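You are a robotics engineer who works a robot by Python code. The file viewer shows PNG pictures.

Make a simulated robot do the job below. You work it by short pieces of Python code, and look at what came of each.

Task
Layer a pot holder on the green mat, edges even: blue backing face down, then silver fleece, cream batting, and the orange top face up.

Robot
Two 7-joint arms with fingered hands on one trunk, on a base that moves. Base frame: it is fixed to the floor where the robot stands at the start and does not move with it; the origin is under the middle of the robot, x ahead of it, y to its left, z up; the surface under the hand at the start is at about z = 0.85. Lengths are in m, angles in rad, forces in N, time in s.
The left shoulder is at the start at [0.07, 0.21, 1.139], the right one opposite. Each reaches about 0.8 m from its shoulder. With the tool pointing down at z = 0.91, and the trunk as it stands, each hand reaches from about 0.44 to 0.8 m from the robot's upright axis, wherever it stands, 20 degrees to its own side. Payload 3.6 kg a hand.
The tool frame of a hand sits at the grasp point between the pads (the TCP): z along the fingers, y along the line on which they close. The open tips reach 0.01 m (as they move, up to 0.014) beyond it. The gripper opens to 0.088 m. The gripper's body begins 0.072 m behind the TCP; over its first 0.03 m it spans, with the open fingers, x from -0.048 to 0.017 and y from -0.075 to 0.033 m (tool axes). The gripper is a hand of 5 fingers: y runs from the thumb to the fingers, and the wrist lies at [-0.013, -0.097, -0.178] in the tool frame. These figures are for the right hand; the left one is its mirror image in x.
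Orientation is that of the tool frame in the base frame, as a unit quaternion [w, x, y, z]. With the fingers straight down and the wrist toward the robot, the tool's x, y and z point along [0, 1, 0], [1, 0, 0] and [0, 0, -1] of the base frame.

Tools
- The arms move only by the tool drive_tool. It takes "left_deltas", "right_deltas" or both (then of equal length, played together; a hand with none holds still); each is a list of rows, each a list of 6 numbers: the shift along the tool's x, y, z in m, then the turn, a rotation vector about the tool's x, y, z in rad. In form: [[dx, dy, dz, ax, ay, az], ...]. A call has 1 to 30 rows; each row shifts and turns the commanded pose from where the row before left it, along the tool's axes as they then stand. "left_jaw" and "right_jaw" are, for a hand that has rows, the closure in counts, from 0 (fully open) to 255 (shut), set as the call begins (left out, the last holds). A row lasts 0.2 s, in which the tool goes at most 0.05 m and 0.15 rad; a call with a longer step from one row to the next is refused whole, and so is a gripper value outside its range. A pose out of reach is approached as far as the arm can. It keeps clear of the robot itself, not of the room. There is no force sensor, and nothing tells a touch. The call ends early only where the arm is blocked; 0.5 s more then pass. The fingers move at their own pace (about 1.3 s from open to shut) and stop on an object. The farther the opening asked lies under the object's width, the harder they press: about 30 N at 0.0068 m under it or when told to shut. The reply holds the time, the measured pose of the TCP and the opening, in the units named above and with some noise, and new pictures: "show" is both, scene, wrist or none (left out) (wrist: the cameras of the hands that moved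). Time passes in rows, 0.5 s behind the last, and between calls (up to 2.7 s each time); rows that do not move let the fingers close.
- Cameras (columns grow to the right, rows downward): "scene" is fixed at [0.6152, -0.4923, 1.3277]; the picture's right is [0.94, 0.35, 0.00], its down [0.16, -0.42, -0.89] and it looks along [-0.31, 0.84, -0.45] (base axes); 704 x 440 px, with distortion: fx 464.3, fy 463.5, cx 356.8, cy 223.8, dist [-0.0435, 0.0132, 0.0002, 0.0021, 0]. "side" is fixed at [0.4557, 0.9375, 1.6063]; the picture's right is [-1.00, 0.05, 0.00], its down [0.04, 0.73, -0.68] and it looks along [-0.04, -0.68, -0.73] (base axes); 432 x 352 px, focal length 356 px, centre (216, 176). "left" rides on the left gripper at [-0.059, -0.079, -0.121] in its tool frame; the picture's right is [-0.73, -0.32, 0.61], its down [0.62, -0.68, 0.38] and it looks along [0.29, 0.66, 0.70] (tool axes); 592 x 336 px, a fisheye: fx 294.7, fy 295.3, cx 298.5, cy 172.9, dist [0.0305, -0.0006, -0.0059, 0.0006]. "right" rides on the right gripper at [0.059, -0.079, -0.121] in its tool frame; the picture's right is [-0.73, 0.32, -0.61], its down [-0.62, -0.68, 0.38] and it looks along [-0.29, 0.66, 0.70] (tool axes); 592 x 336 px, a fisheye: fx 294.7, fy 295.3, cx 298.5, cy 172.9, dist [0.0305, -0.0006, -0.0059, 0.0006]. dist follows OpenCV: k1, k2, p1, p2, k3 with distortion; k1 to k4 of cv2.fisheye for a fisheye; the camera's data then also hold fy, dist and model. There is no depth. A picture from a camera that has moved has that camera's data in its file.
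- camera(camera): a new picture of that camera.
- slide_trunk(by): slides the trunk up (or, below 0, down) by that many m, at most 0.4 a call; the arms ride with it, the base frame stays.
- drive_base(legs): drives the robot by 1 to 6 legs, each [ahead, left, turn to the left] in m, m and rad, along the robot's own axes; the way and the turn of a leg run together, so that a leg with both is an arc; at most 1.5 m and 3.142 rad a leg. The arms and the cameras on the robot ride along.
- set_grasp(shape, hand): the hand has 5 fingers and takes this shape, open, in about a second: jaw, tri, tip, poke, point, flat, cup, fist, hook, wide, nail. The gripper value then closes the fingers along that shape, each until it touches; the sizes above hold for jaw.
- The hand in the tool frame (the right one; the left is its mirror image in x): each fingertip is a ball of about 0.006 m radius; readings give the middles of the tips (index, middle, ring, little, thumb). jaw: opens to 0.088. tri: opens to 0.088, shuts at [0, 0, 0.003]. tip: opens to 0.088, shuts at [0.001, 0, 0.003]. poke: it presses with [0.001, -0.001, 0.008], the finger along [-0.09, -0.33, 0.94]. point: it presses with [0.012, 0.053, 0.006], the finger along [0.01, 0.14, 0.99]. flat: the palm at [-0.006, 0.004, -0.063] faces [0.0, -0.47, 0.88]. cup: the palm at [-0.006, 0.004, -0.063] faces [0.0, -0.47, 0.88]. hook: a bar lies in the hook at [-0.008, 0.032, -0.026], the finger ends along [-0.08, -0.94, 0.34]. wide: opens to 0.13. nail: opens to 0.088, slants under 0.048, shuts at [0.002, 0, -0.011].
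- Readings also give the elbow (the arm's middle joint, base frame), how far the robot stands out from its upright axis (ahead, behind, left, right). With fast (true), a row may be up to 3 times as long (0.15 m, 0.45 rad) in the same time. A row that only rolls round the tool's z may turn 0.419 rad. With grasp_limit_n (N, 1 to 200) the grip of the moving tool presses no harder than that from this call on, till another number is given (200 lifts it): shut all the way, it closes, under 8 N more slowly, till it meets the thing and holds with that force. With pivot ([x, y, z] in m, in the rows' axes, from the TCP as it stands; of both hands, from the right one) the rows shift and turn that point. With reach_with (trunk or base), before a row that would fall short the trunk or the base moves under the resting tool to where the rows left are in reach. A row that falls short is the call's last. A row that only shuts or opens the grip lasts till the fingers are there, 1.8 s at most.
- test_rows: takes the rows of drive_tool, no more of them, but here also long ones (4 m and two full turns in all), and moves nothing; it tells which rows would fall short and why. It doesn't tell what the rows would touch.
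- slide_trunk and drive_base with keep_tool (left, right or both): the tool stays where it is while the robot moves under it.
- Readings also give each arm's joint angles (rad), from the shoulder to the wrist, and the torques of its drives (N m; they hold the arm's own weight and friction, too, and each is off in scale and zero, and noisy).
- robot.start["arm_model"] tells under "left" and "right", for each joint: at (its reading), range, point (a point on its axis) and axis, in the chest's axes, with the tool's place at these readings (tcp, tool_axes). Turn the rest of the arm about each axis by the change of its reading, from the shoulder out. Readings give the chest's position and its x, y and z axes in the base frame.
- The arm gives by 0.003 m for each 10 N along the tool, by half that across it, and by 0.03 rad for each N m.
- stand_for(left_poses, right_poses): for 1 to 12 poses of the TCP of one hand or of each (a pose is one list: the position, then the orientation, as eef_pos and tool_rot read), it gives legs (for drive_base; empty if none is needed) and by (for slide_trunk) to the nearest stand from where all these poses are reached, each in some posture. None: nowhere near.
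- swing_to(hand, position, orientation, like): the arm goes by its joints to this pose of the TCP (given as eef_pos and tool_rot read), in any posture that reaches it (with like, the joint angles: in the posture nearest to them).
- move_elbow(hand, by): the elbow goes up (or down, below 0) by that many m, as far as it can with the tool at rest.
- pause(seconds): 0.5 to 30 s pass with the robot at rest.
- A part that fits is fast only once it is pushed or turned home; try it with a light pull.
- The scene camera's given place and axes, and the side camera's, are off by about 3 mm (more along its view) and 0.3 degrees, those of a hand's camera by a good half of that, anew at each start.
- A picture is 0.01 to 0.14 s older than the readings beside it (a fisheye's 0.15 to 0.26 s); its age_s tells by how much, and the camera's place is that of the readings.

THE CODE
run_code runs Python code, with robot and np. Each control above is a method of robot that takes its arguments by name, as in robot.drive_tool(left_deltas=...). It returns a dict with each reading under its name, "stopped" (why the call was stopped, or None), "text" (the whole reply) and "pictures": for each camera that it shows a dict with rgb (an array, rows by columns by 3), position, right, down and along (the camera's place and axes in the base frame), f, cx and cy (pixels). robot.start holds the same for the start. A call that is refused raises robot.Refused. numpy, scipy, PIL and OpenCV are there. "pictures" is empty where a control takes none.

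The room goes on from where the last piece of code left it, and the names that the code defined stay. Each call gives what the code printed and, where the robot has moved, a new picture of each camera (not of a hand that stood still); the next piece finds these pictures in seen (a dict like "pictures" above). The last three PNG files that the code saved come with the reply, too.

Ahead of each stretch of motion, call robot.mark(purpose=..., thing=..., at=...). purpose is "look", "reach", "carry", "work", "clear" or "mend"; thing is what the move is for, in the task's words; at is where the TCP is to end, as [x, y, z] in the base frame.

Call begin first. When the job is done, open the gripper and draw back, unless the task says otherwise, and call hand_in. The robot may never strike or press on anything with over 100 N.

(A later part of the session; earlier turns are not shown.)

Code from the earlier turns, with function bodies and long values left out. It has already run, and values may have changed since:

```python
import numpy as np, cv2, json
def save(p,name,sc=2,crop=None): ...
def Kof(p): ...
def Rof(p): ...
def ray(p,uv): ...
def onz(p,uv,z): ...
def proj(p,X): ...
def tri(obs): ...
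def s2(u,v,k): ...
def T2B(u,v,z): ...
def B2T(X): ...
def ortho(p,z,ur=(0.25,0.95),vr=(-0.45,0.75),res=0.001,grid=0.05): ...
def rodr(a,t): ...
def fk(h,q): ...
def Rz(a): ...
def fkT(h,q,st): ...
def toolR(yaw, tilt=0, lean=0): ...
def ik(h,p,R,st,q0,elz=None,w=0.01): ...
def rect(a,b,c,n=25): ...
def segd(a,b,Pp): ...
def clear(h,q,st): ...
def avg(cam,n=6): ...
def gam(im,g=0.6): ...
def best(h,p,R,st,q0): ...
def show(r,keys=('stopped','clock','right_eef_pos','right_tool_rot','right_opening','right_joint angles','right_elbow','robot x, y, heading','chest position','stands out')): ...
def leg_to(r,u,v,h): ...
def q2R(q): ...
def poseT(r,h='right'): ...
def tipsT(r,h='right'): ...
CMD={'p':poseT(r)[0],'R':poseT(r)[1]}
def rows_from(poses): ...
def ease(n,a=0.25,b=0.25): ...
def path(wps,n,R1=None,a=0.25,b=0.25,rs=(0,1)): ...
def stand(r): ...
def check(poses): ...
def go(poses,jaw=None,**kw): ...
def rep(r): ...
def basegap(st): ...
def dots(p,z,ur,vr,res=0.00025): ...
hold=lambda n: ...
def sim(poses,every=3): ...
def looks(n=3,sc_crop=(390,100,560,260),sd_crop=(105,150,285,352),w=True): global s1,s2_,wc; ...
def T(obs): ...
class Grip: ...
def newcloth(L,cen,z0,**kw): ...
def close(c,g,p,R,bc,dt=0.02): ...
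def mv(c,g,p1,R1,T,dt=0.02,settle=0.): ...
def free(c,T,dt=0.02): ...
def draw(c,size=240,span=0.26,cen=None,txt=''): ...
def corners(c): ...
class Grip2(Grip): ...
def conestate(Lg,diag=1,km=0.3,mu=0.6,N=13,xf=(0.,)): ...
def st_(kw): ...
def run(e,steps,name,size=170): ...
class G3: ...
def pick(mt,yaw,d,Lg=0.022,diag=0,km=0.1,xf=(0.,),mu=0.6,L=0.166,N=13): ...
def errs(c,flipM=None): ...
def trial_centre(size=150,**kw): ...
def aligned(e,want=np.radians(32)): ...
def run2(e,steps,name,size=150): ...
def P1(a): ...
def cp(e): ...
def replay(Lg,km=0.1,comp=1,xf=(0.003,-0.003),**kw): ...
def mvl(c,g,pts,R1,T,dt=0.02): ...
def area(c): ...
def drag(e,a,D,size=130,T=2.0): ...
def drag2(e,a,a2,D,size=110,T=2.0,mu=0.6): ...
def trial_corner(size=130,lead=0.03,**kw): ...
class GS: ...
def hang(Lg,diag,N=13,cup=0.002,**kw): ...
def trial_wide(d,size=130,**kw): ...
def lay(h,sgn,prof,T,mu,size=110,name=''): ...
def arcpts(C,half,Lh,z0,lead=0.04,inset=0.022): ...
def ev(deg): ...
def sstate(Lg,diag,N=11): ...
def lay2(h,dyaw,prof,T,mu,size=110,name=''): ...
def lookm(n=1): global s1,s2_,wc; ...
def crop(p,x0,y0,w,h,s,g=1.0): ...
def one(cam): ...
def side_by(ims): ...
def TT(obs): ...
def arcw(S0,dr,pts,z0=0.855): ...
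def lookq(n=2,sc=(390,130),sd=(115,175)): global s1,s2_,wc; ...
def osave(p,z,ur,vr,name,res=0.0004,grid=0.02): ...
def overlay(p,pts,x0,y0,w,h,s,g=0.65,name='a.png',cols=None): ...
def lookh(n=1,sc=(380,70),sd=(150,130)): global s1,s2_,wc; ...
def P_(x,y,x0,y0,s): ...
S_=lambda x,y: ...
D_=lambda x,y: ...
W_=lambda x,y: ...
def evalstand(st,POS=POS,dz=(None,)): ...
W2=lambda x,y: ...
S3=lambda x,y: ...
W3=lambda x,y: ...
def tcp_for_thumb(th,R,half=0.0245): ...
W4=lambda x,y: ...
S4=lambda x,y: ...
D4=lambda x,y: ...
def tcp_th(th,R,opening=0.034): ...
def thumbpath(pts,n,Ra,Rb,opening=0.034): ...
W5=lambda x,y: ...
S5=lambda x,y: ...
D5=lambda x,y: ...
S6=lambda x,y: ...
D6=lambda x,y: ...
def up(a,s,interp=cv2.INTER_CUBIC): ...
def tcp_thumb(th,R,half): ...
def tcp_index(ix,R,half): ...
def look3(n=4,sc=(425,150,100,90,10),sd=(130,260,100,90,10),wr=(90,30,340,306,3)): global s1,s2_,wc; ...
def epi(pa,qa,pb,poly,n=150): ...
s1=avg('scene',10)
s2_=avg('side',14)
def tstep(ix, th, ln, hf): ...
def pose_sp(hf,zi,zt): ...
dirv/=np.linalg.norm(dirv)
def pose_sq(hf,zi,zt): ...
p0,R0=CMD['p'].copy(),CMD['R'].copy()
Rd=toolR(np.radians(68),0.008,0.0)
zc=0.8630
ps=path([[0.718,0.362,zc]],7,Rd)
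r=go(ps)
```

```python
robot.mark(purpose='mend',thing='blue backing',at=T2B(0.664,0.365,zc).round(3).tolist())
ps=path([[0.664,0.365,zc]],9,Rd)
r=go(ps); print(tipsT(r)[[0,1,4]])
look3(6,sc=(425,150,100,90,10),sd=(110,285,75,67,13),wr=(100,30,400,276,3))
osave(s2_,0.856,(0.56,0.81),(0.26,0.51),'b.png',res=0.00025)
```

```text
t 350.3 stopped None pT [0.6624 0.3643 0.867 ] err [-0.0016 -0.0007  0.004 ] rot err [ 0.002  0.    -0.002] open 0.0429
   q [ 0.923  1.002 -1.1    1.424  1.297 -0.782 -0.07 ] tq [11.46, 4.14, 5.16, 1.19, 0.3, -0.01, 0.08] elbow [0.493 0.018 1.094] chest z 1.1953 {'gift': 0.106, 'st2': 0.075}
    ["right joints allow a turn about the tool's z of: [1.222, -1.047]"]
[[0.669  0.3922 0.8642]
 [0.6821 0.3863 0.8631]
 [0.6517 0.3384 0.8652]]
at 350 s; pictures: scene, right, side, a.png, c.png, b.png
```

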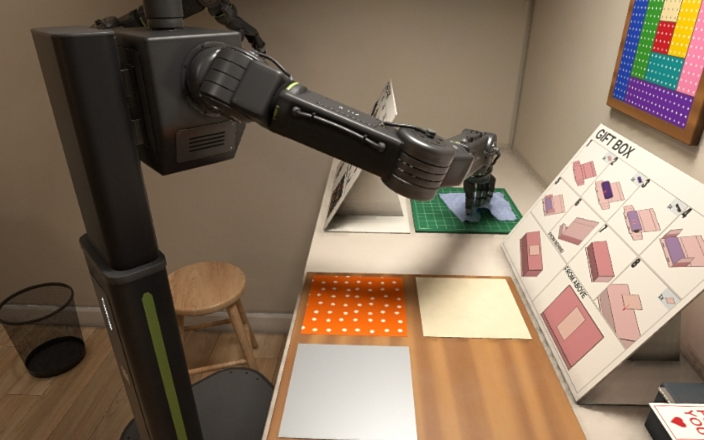

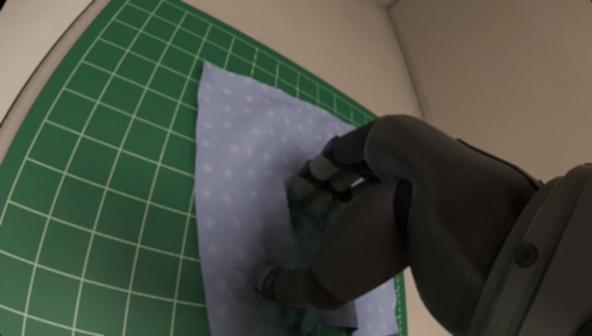

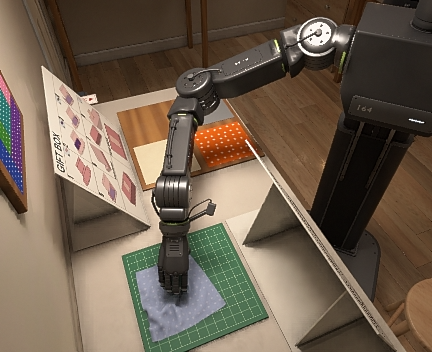

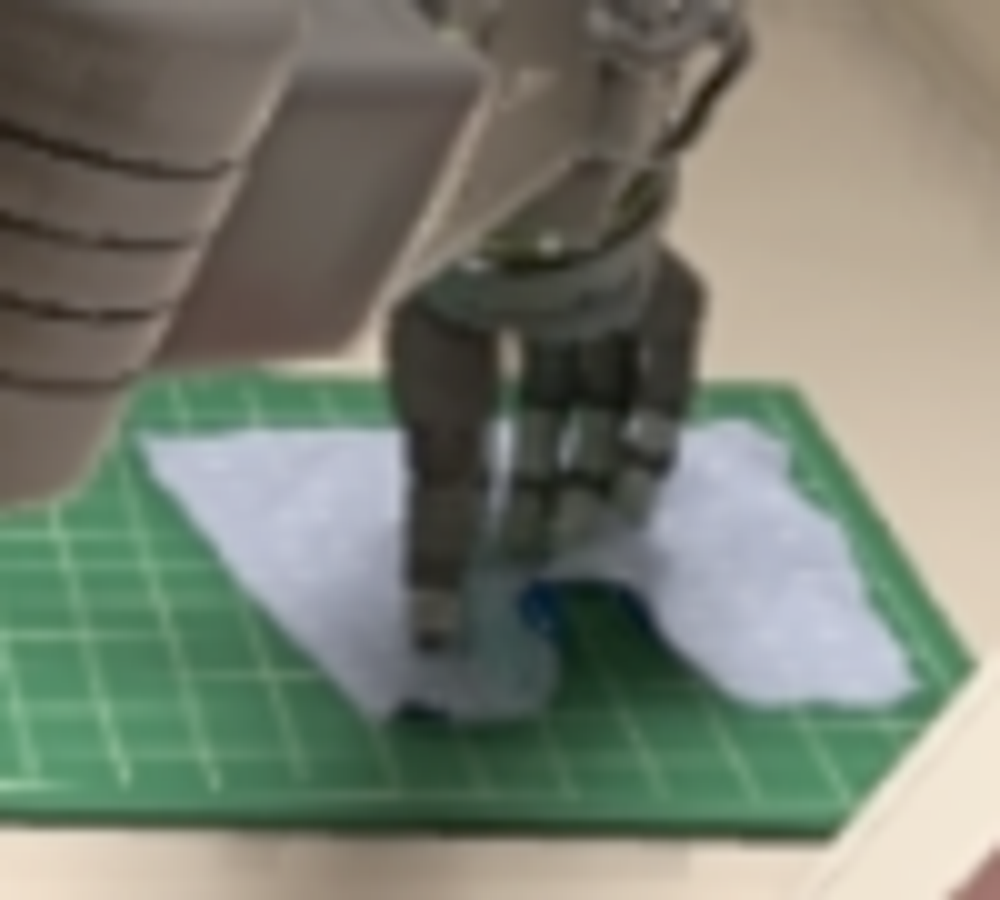

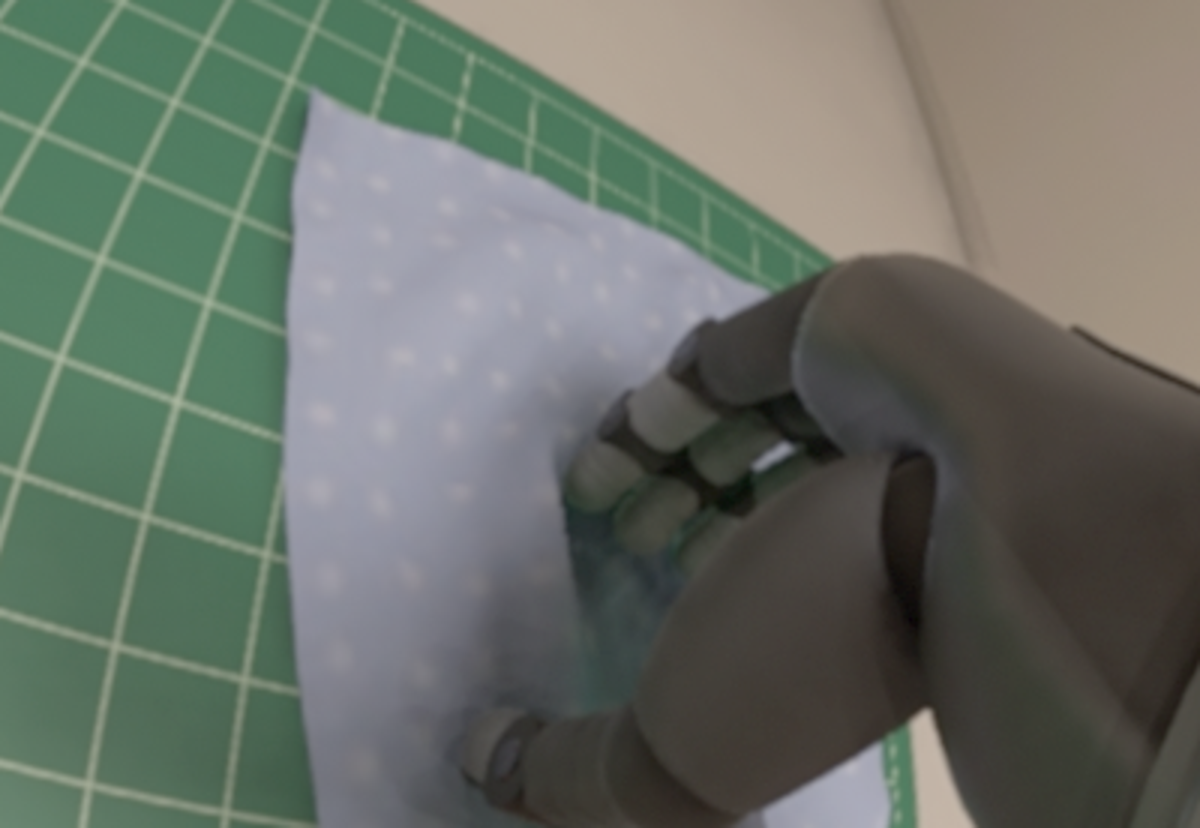

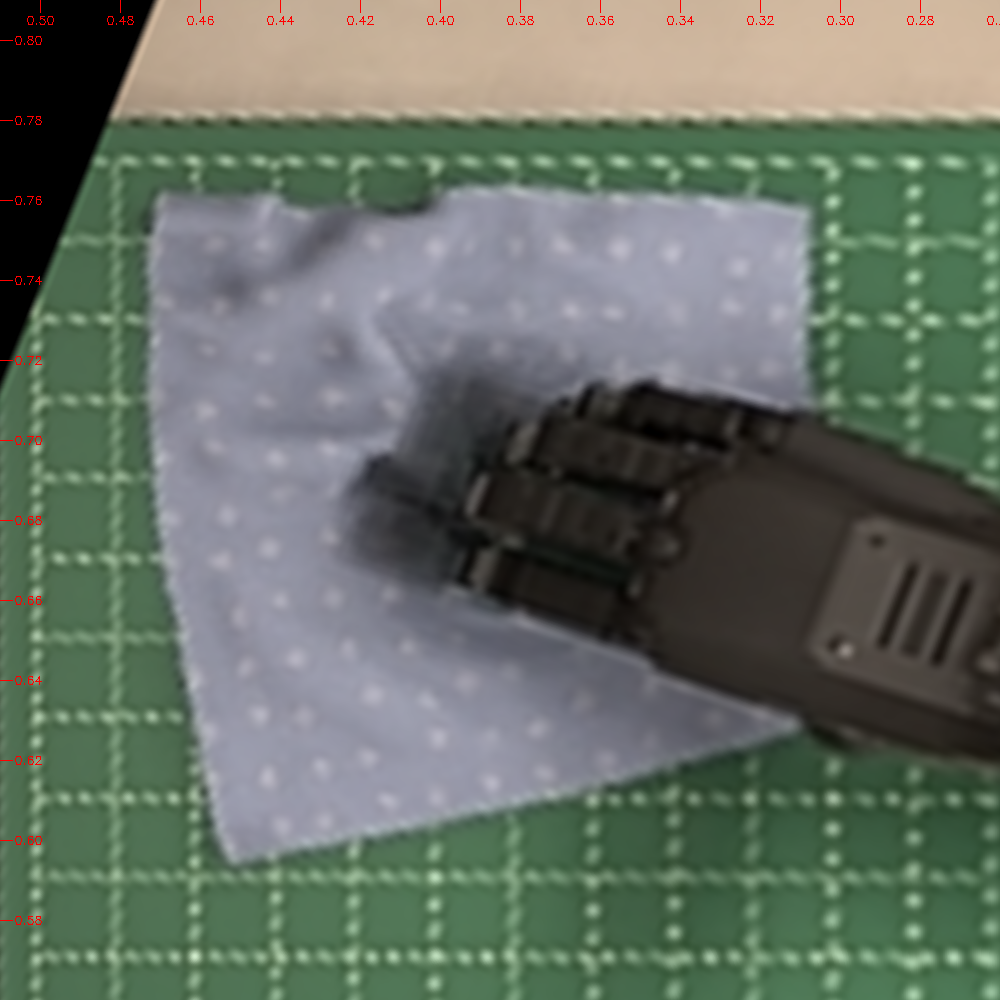

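```python
Ra=toolR(np.radians(68),0.04,-0.06); Rb=toolR(np.radians(54),0.04,-0.06)
ps=[(np.array([0.664,0.365,0.8635]),Ra)]
c0=(CMD['p'].copy(),CMD['R'].copy()); CMD['p'],CMD['R']=ps[0]
ps+=path([[0.642,0.372,0.8632]],7,Rb); CMD['p'],CMD['R']=c0
check(ps); sim(ps,4)
robot.mark(purpose='mend',thing='blue backing',at=T2B(*ps[-1][0]).round(3).tolist())
r=go(ps); print(tipsT(r)[[0,1,4]])
look3(6,sc=(425,150,100,90,10),sd=(110,285,75,67,13),wr=(100,30,400,306,3))
osave(s2_,0.856,(0.56,0.81),(0.26,0.51),'b.png',res=0.00025)
```

```text
max step 0.0044 0.068
every row is in reach
right fingertips at the last pose, as now bent (base frame): [[0.491, 0.585, 0.863], [0.505, 0.581, 0.863], [0.517, 0.577, 0.868], [0.53, 0.575, 0.879], [0.479, 0.53, 0.862]]
[0.66 0.37 0.86] e0.000 m0.65 g0.12 s0.06
[0.64 0.37 0.86] e0.000 m0.55 g0.13 s0.04
t 352.4 stopped None pT [0.6408 0.3692 0.8657] err [-0.0012 -0.0028  0.0025] rot err [ 0.009  0.    -0.002] open 0.0432
   q [ 0.86   1.009 -1.084  1.635  0.826 -0.869  0.525] tq [10.3, 2.97, 5.38, 1.52, 0.22, 0.17, 0.2] elbow [0.487 0.012 1.085] chest z 1.1953 {'gift': 0.134, 'st2': 0.034}
    ["right joints allow a turn about the tool's z of: [0.873, -1.571]"]
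[[0.6542 0.3947 0.8633]
 [0.6655 0.3858 0.8631]
 [0.6244 0.3461 0.8618]]
at 352 s; pictures: scene, right, side, a.png, c.png, b.png
```

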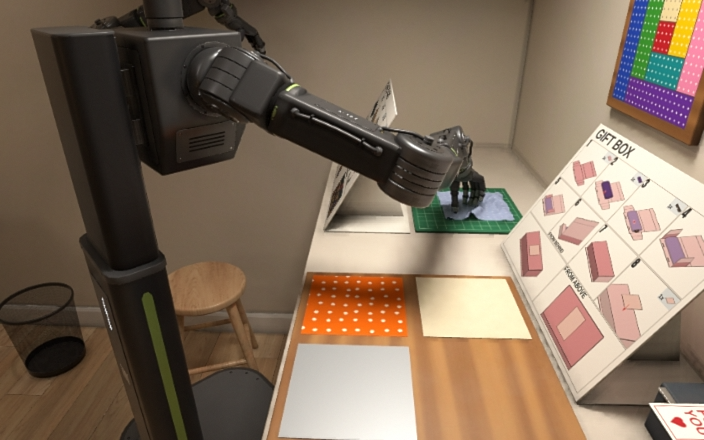

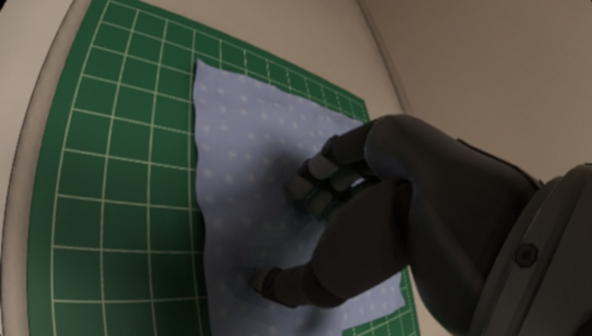

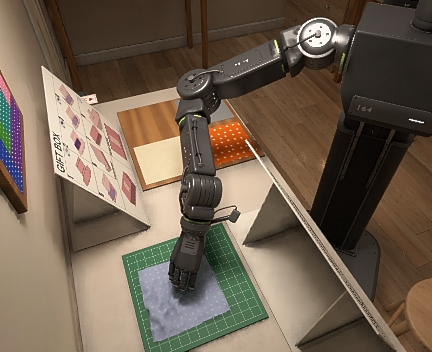

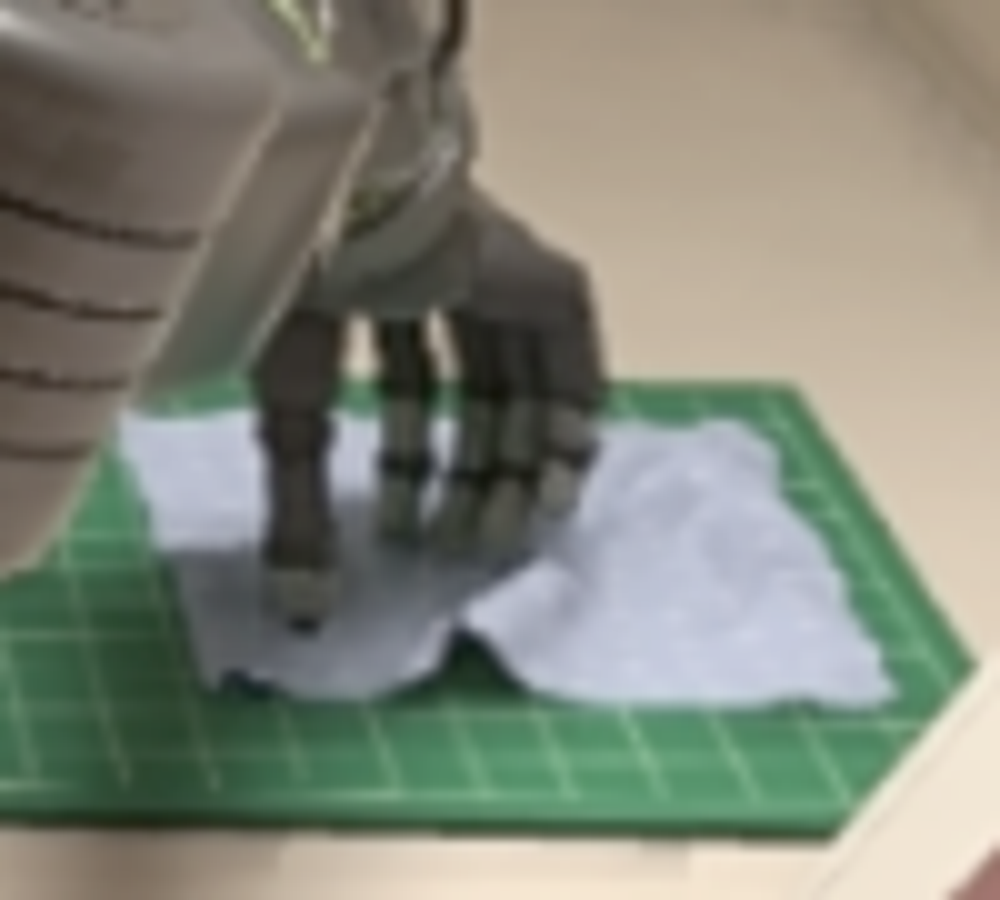

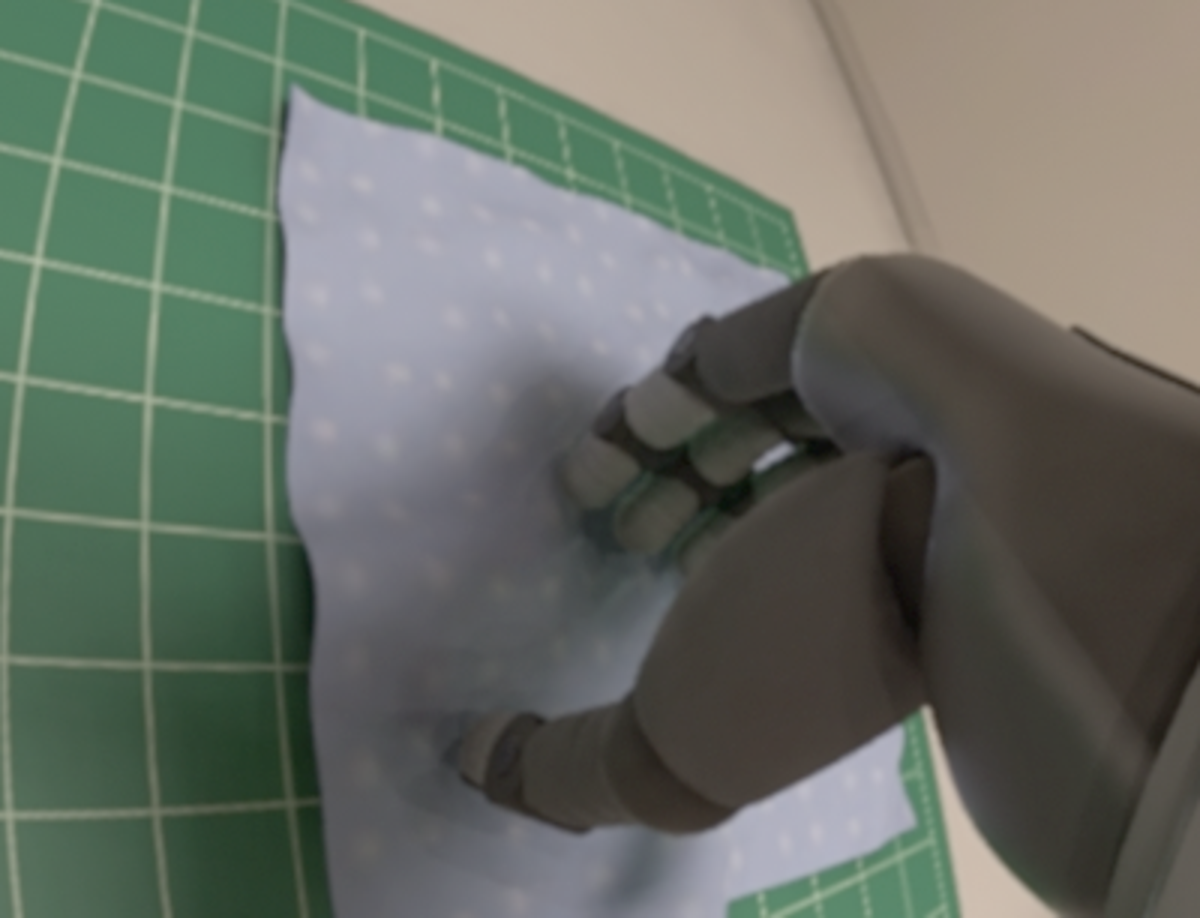

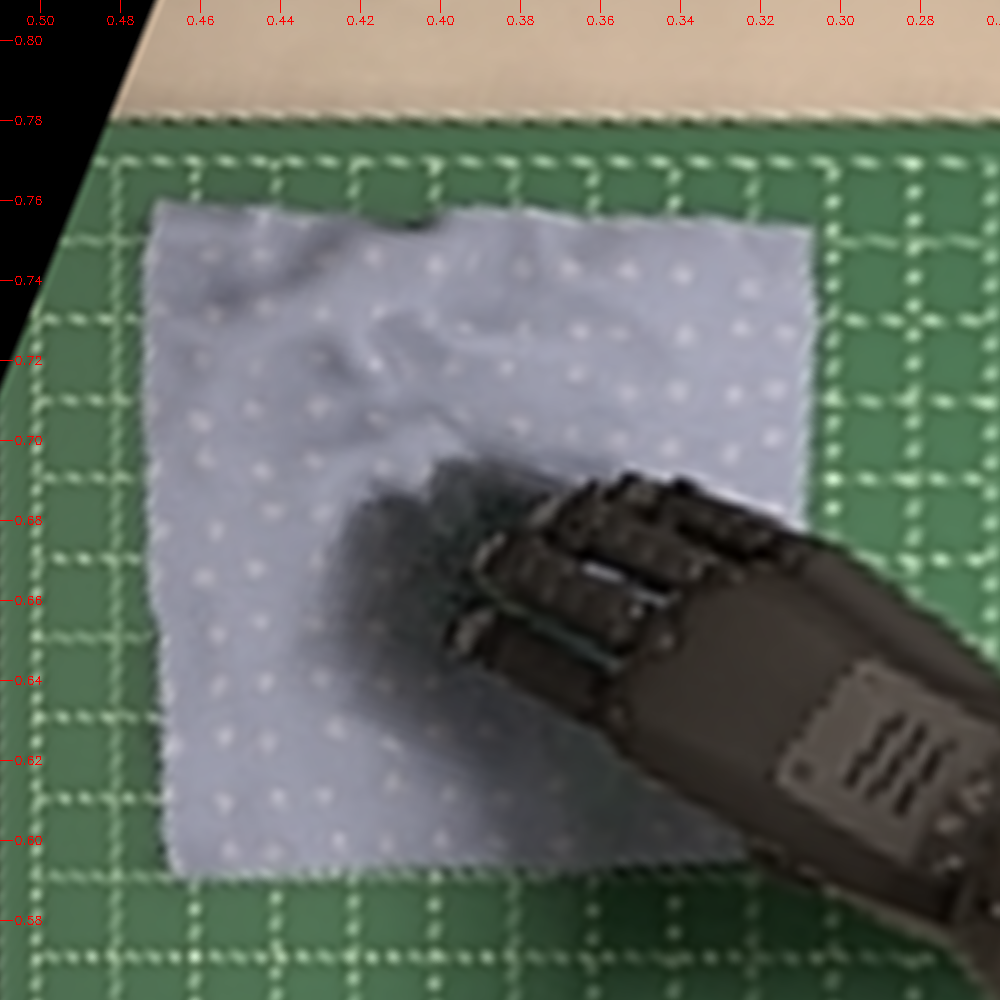

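```python
for q in [(462,618),(545,565),(400,690),(535,695),(225,678),(205,682),(895,692)]:
    print(q,[B2T(onz(s1,[P_(*q,425,150,10)],z)[0]).round(3).tolist() for z in (0.857,0.865,0.872)])
```

```text
(462, 618) [[0.665, 0.352, 0.857], [0.661, 0.335, 0.865], [0.658, 0.32, 0.872]]
(545, 565) [[0.691, 0.384, 0.857], [0.687, 0.366, 0.865], [0.683, 0.351, 0.872]]
(400, 690) [[0.643, 0.312, 0.857], [0.64, 0.295, 0.865], [0.636, 0.281, 0.872]]
(535, 695) [[0.674, 0.31, 0.857], [0.67, 0.294, 0.865], [0.666, 0.279, 0.872]]
(225, 678) [[0.604, 0.317, 0.857], [0.601, 0.3, 0.865], [0.598, 0.286, 0.872]]
(205, 682) [[0.599, 0.315, 0.857], [0.596, 0.298, 0.865], [0.593, 0.284, 0.872]]
(895, 692) [[0.759, 0.315, 0.857], [0.753, 0.298, 0.865], [0.748, 0.284, 0.872]]
at 352 s; pictures: none, as the robot has not moved
```

```python
Rb=toolR(np.radians(59),0.02,-0.04)
ps=path([[0.644,0.368,0.885],[0.662,0.348,0.896],[0.675,0.339,0.886],[0.675,0.339,0.8632]],14,Rb,b=0.4)
check(ps); sim(ps,4)
robot.mark(purpose='work',thing='blue backing',at=T2B(*ps[-1][0]).round(3).tolist())
r=go(ps+[ps[-1]]); print(tipsT(r)[[0,1,4]])
look3(5,sc=(425,150,100,90,10),sd=(110,285,75,67,13),wr=(100,30,400,306,3))
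osave(s2_,0.856,(0.56,0.81),(0.26,0.51),'b.png',res=0.00025)
```

```text
max step 0.01 0.01
every row is in reach
right fingertips at the last pose, as now bent (base frame): [[0.53, 0.565, 0.862], [0.545, 0.562, 0.862], [0.558, 0.559, 0.867], [0.57, 0.558, 0.877], [0.523, 0.509, 0.862]]
[0.64 0.37 0.89] e0.000 m0.53 g0.13 s0.05
[0.67 0.34 0.89] e0.000 m0.58 g0.10 s0.08
[0.68 0.34 0.87] e0.000 m0.64 g0.09 s0.08
[0.68 0.34 0.86] e0.000 m0.65 g0.09 s0.08
t 355.5 stopped None pT [0.6735 0.3396 0.8656] err [-0.0015  0.0006  0.0024] rot err [ 0.003 -0.002 -0.001] open 0.0435
   q [ 0.887  1.073 -1.103  1.517  1.096 -0.757  0.211] tq [11.75, 4.78, 6.11, 0.33, 0.0, 0.14, 0.04] elbow [ 0.488 -0.006  1.1  ] chest z 1.1952 {'gift': 0.089, 'st2': 0.075}
    ["right joints allow a turn about the tool's z of: [1.047, -1.222]"]
[[0.6846 0.3661 0.8629]
 [0.6967 0.3582 0.8624]
 [0.6594 0.3155 0.8635]]
at 356 s; pictures: scene, right, side, a.png, c.png, b.png
```

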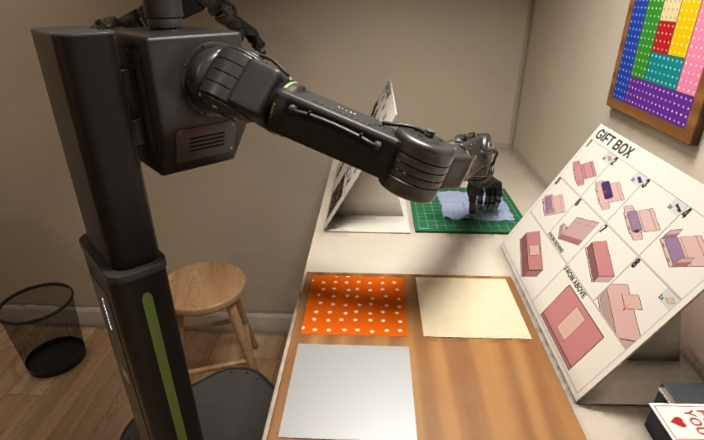

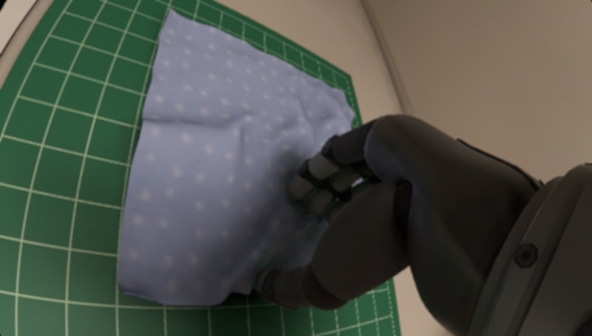

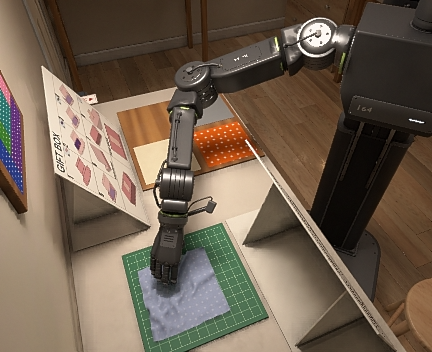

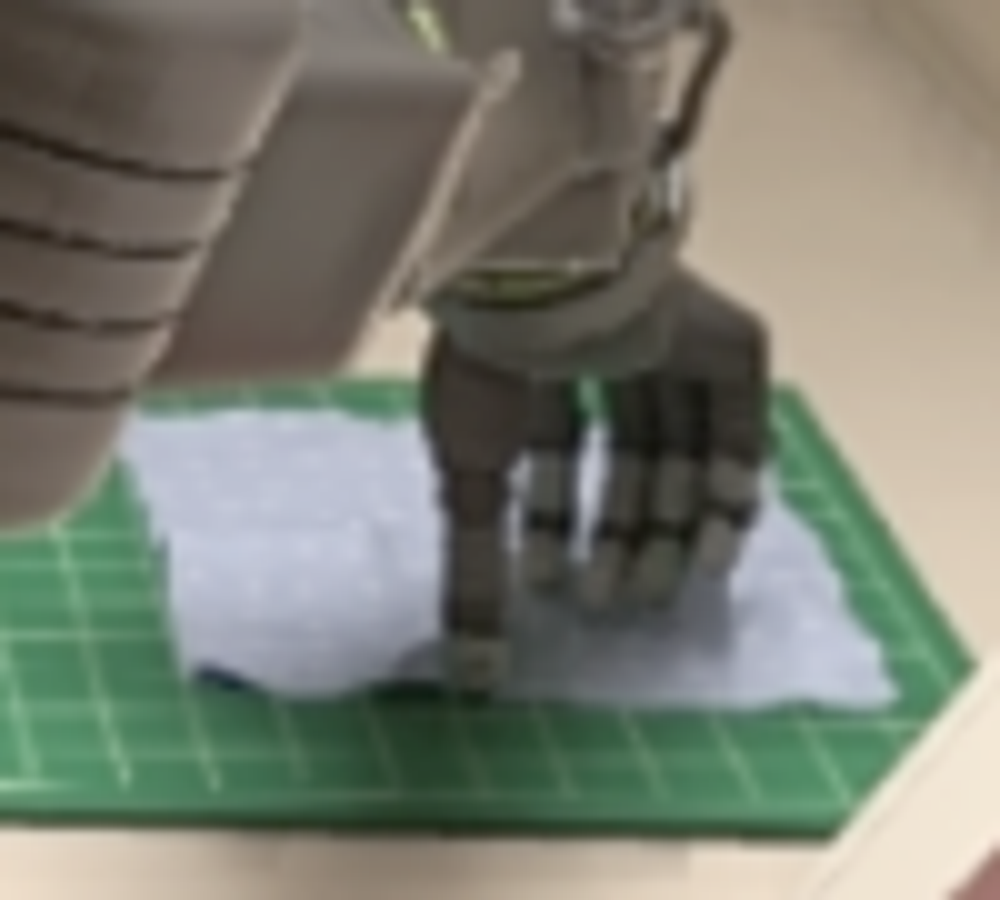

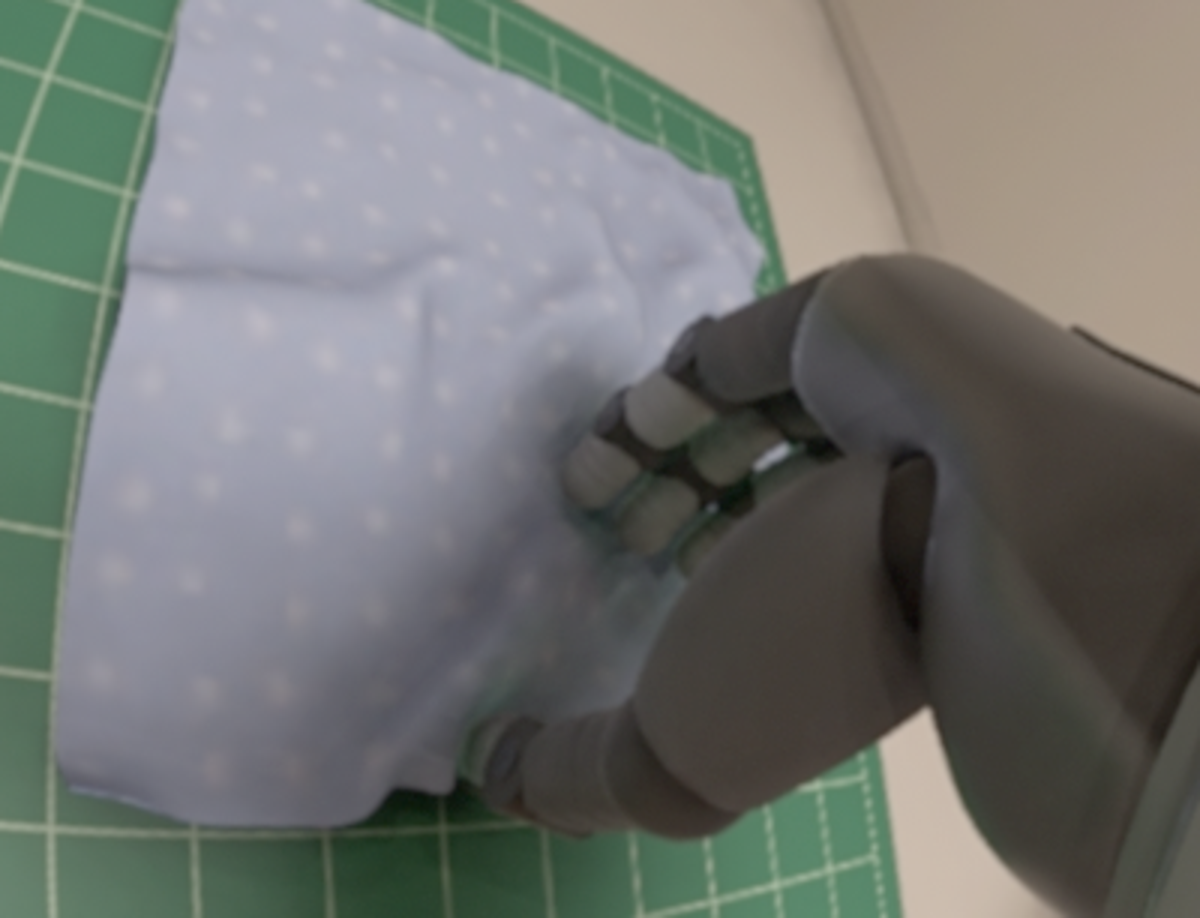

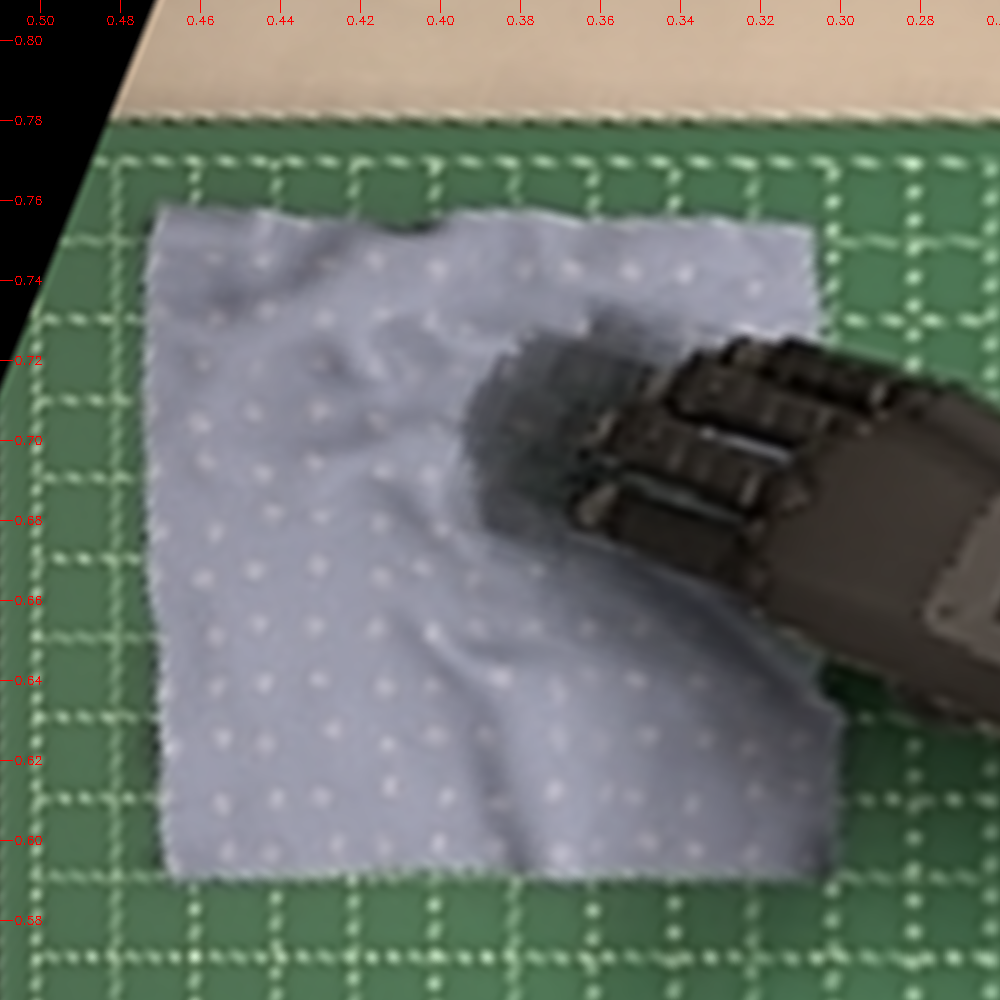

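```python
Rb=toolR(np.radians(58),0.02,-0.04)
ps=path([[0.677,0.342,0.882],[0.70,0.385,0.888],[0.7185,0.412,0.880],[0.719,0.413,0.8632]],13,Rb,b=0.35)
check(ps); sim(ps,4)
robot.mark(purpose='work',thing='blue backing',at=T2B(*ps[-1][0]).round(3).tolist())
r=go(ps+[ps[-1]]); print(tipsT(r)[[0,1,4]])
look3(5,sc=(425,150,100,90,10),sd=(110,285,75,67,13),wr=(60,30,400,306,3))
osave(s2_,0.856,(0.56,0.81),(0.26,0.51),'b.png',res=0.00025)
```

```text
max step 0.0132 0.002
every row is in reach
right fingertips at the last pose, as now bent (base frame): [[0.549, 0.649, 0.862], [0.563, 0.645, 0.862], [0.576, 0.642, 0.866], [0.588, 0.641, 0.877], [0.541, 0.593, 0.863]]
[0.68 0.35 0.89] e0.000 m0.60 g0.10 s0.09
[0.71 0.4  0.89] e0.000 m0.58 g0.11 s0.08
[0.72 0.41 0.86] e0.000 m0.62 g0.11 s0.07
[0.72 0.41 0.86] e0.000 m0.63 g0.11 s0.07
t 358.4 stopped None pT [0.7175 0.4112 0.8655] err [-0.0015 -0.0018  0.0023] rot err [ 0.003 -0.004 -0.002] open 0.0436
   q [ 1.025  0.768 -1.084  1.096  1.133 -0.808  0.024] tq [16.48, 3.0, 5.59, 0.85, -0.03, 0.3, 0.05] elbow [0.495 0.092 1.084] chest z 1.1951 {'gift': 0.112, 'st2': 0.071}
    ["right joints allow a turn about the tool's z of: [1.745, -0.698]"]
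[[0.729  0.4375 0.8628]
 [0.7409 0.4294 0.8623]
 [0.702  0.3863 0.8627]]
at 358 s; pictures: scene, right, side, a.png, c.png, b.png
```

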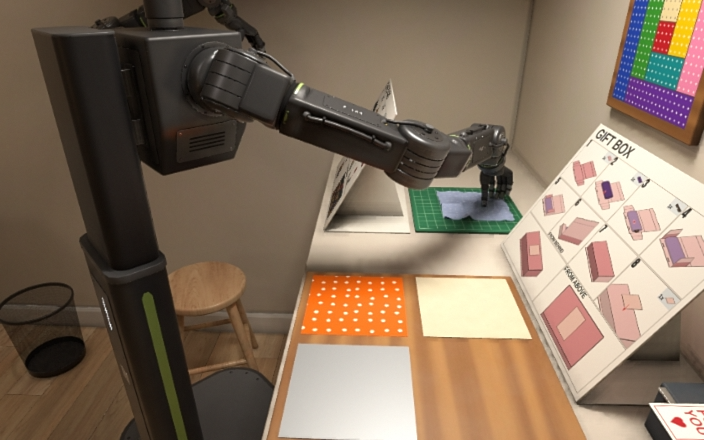

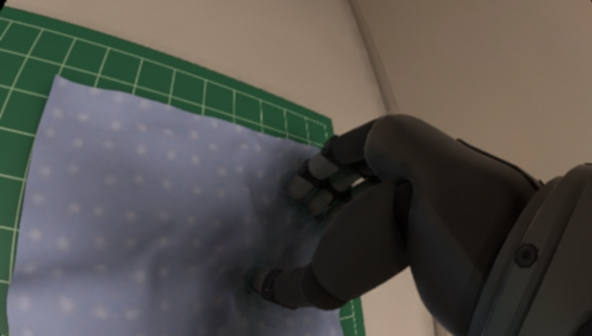

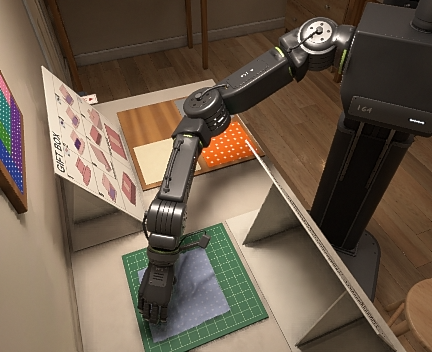

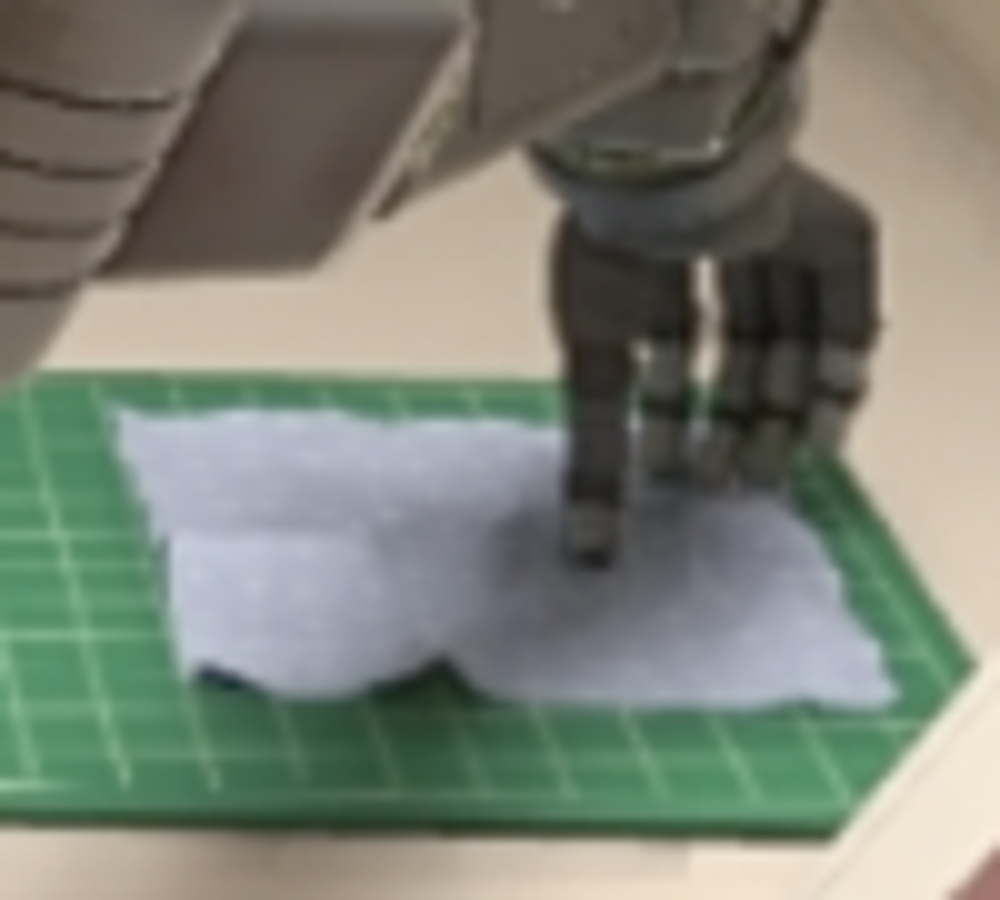

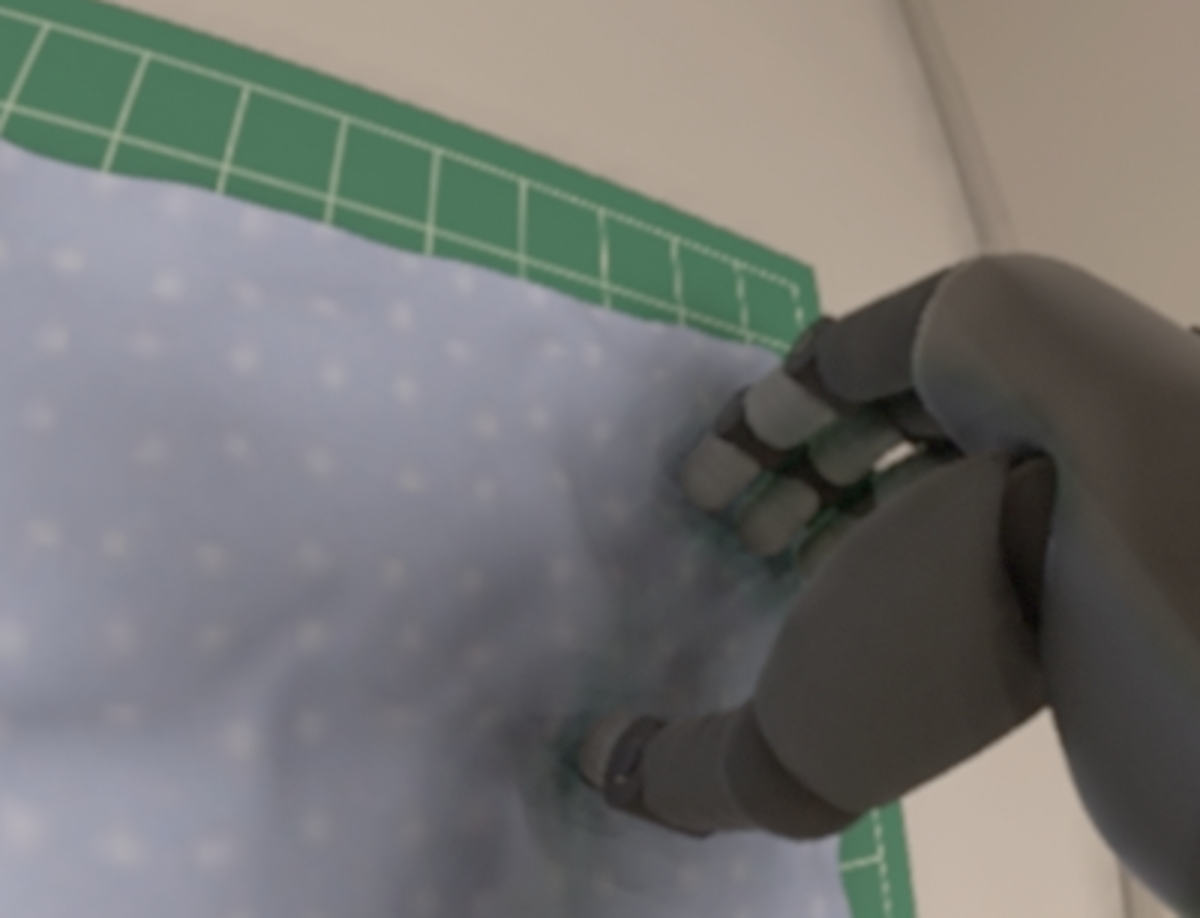

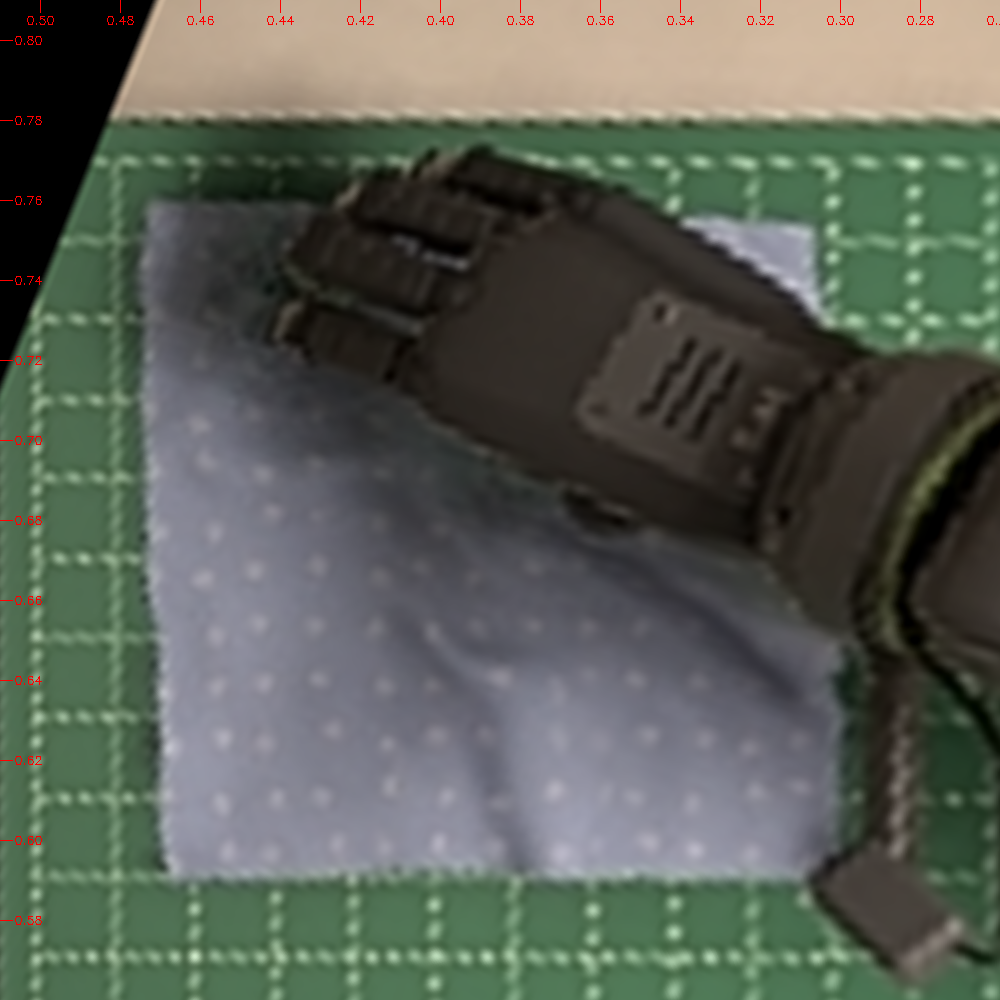

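```python
off=np.array([-0.0015,-0.001,0.001])
pA,RA,x=tstep((0.607,0.376,0.861),(0.646,0.311,0.861),0.0,0.0378); print(np.degrees(x[0]),x[1],pA)
ps=path([[0.716,0.410,0.885],[0.66,0.365,0.897],pA-off+[0.002,0.001,0.022],pA-off],16,RA,rs=(0.05,0.8),b=0.3)
check(ps); sim(ps,4)
```

```text
116.95356414169434 0.0026454964738493315 [0.6289 0.3447 0.8639]
max step 0.0133 0.118
every row is in reach
right fingertips at the last pose, as now bent (base frame): [[0.461, 0.544, 0.862], [0.472, 0.555, 0.861], [0.481, 0.564, 0.865], [0.488, 0.575, 0.875], [0.506, 0.508, 0.863]]
[0.71 0.41 0.89] e0.000 m0.54 g0.10 s0.07
[0.67 0.37 0.9 ] e0.000 m0.39 g0.08 s0.10
[0.63 0.35 0.88] e0.000 m0.36 g0.07 s0.11
[0.63 0.35 0.86] e0.000 m0.40 g0.07 s0.11
at 358 s; pictures: scene, side
```

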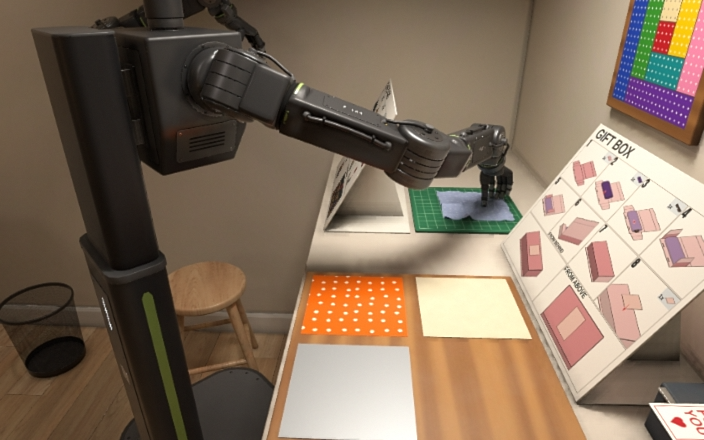

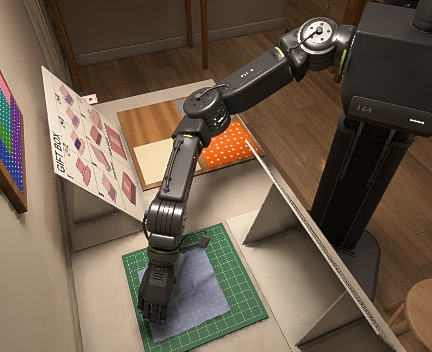

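```python
robot.mark(purpose='work',thing='blue backing',at=T2B(*pA).round(3).tolist())
r=go(ps[:2]); r=go(ps[2:]+[ps[-1]],jaw=78); print(tipsT(r)[[0,1,4]])
look3(5,sc=(425,150,100,90,10),sd=(110,285,75,67,13),wr=(60,30,400,306,3))
osave(s2_,0.856,(0.56,0.81),(0.26,0.51),'b.png',res=0.00025)
```

```text
t 359.4 stopped None pT [0.7173 0.4123 0.872 ] err [-0.0014 -0.0004  0.0021] rot err [ 0.003 -0.004 -0.   ] open 0.0431
   q [ 1.031  0.777 -1.079  1.11   1.131 -0.822  0.031] tq [16.31, 3.93, 6.27, 1.1, -0.08, 0.3, 0.1] elbow [0.497 0.088 1.087] chest z 1.1951 {'gift': 0.113, 'st2': 0.071}
    ["right joints allow a turn about the tool's z of: [1.745, -0.698]"]
t 362.5 stopped None pT [0.6285 0.3457 0.8669] err [-0.0018  0.      0.004 ] rot err [-0.001 -0.002  0.   ] open 0.06
   q [ 0.906  0.895 -0.944  1.173  1.787 -1.222 -1.241] tq [12.94, 4.28, 5.52, 0.74, 0.27, 0.06, 0.04] elbow [0.49  0.045 1.08 ] chest z 1.1966 {'gift': 0.07, 'st2': 0.108}
    ["right joints allow a turn about the tool's z of: [1.92, -0.349]"]
[[0.6069 0.3763 0.8639]
 [0.6214 0.3829 0.8634]
 [0.6456 0.3115 0.8644]]
at 363 s; pictures: scene, right, side, a.png, c.png, b.png
```

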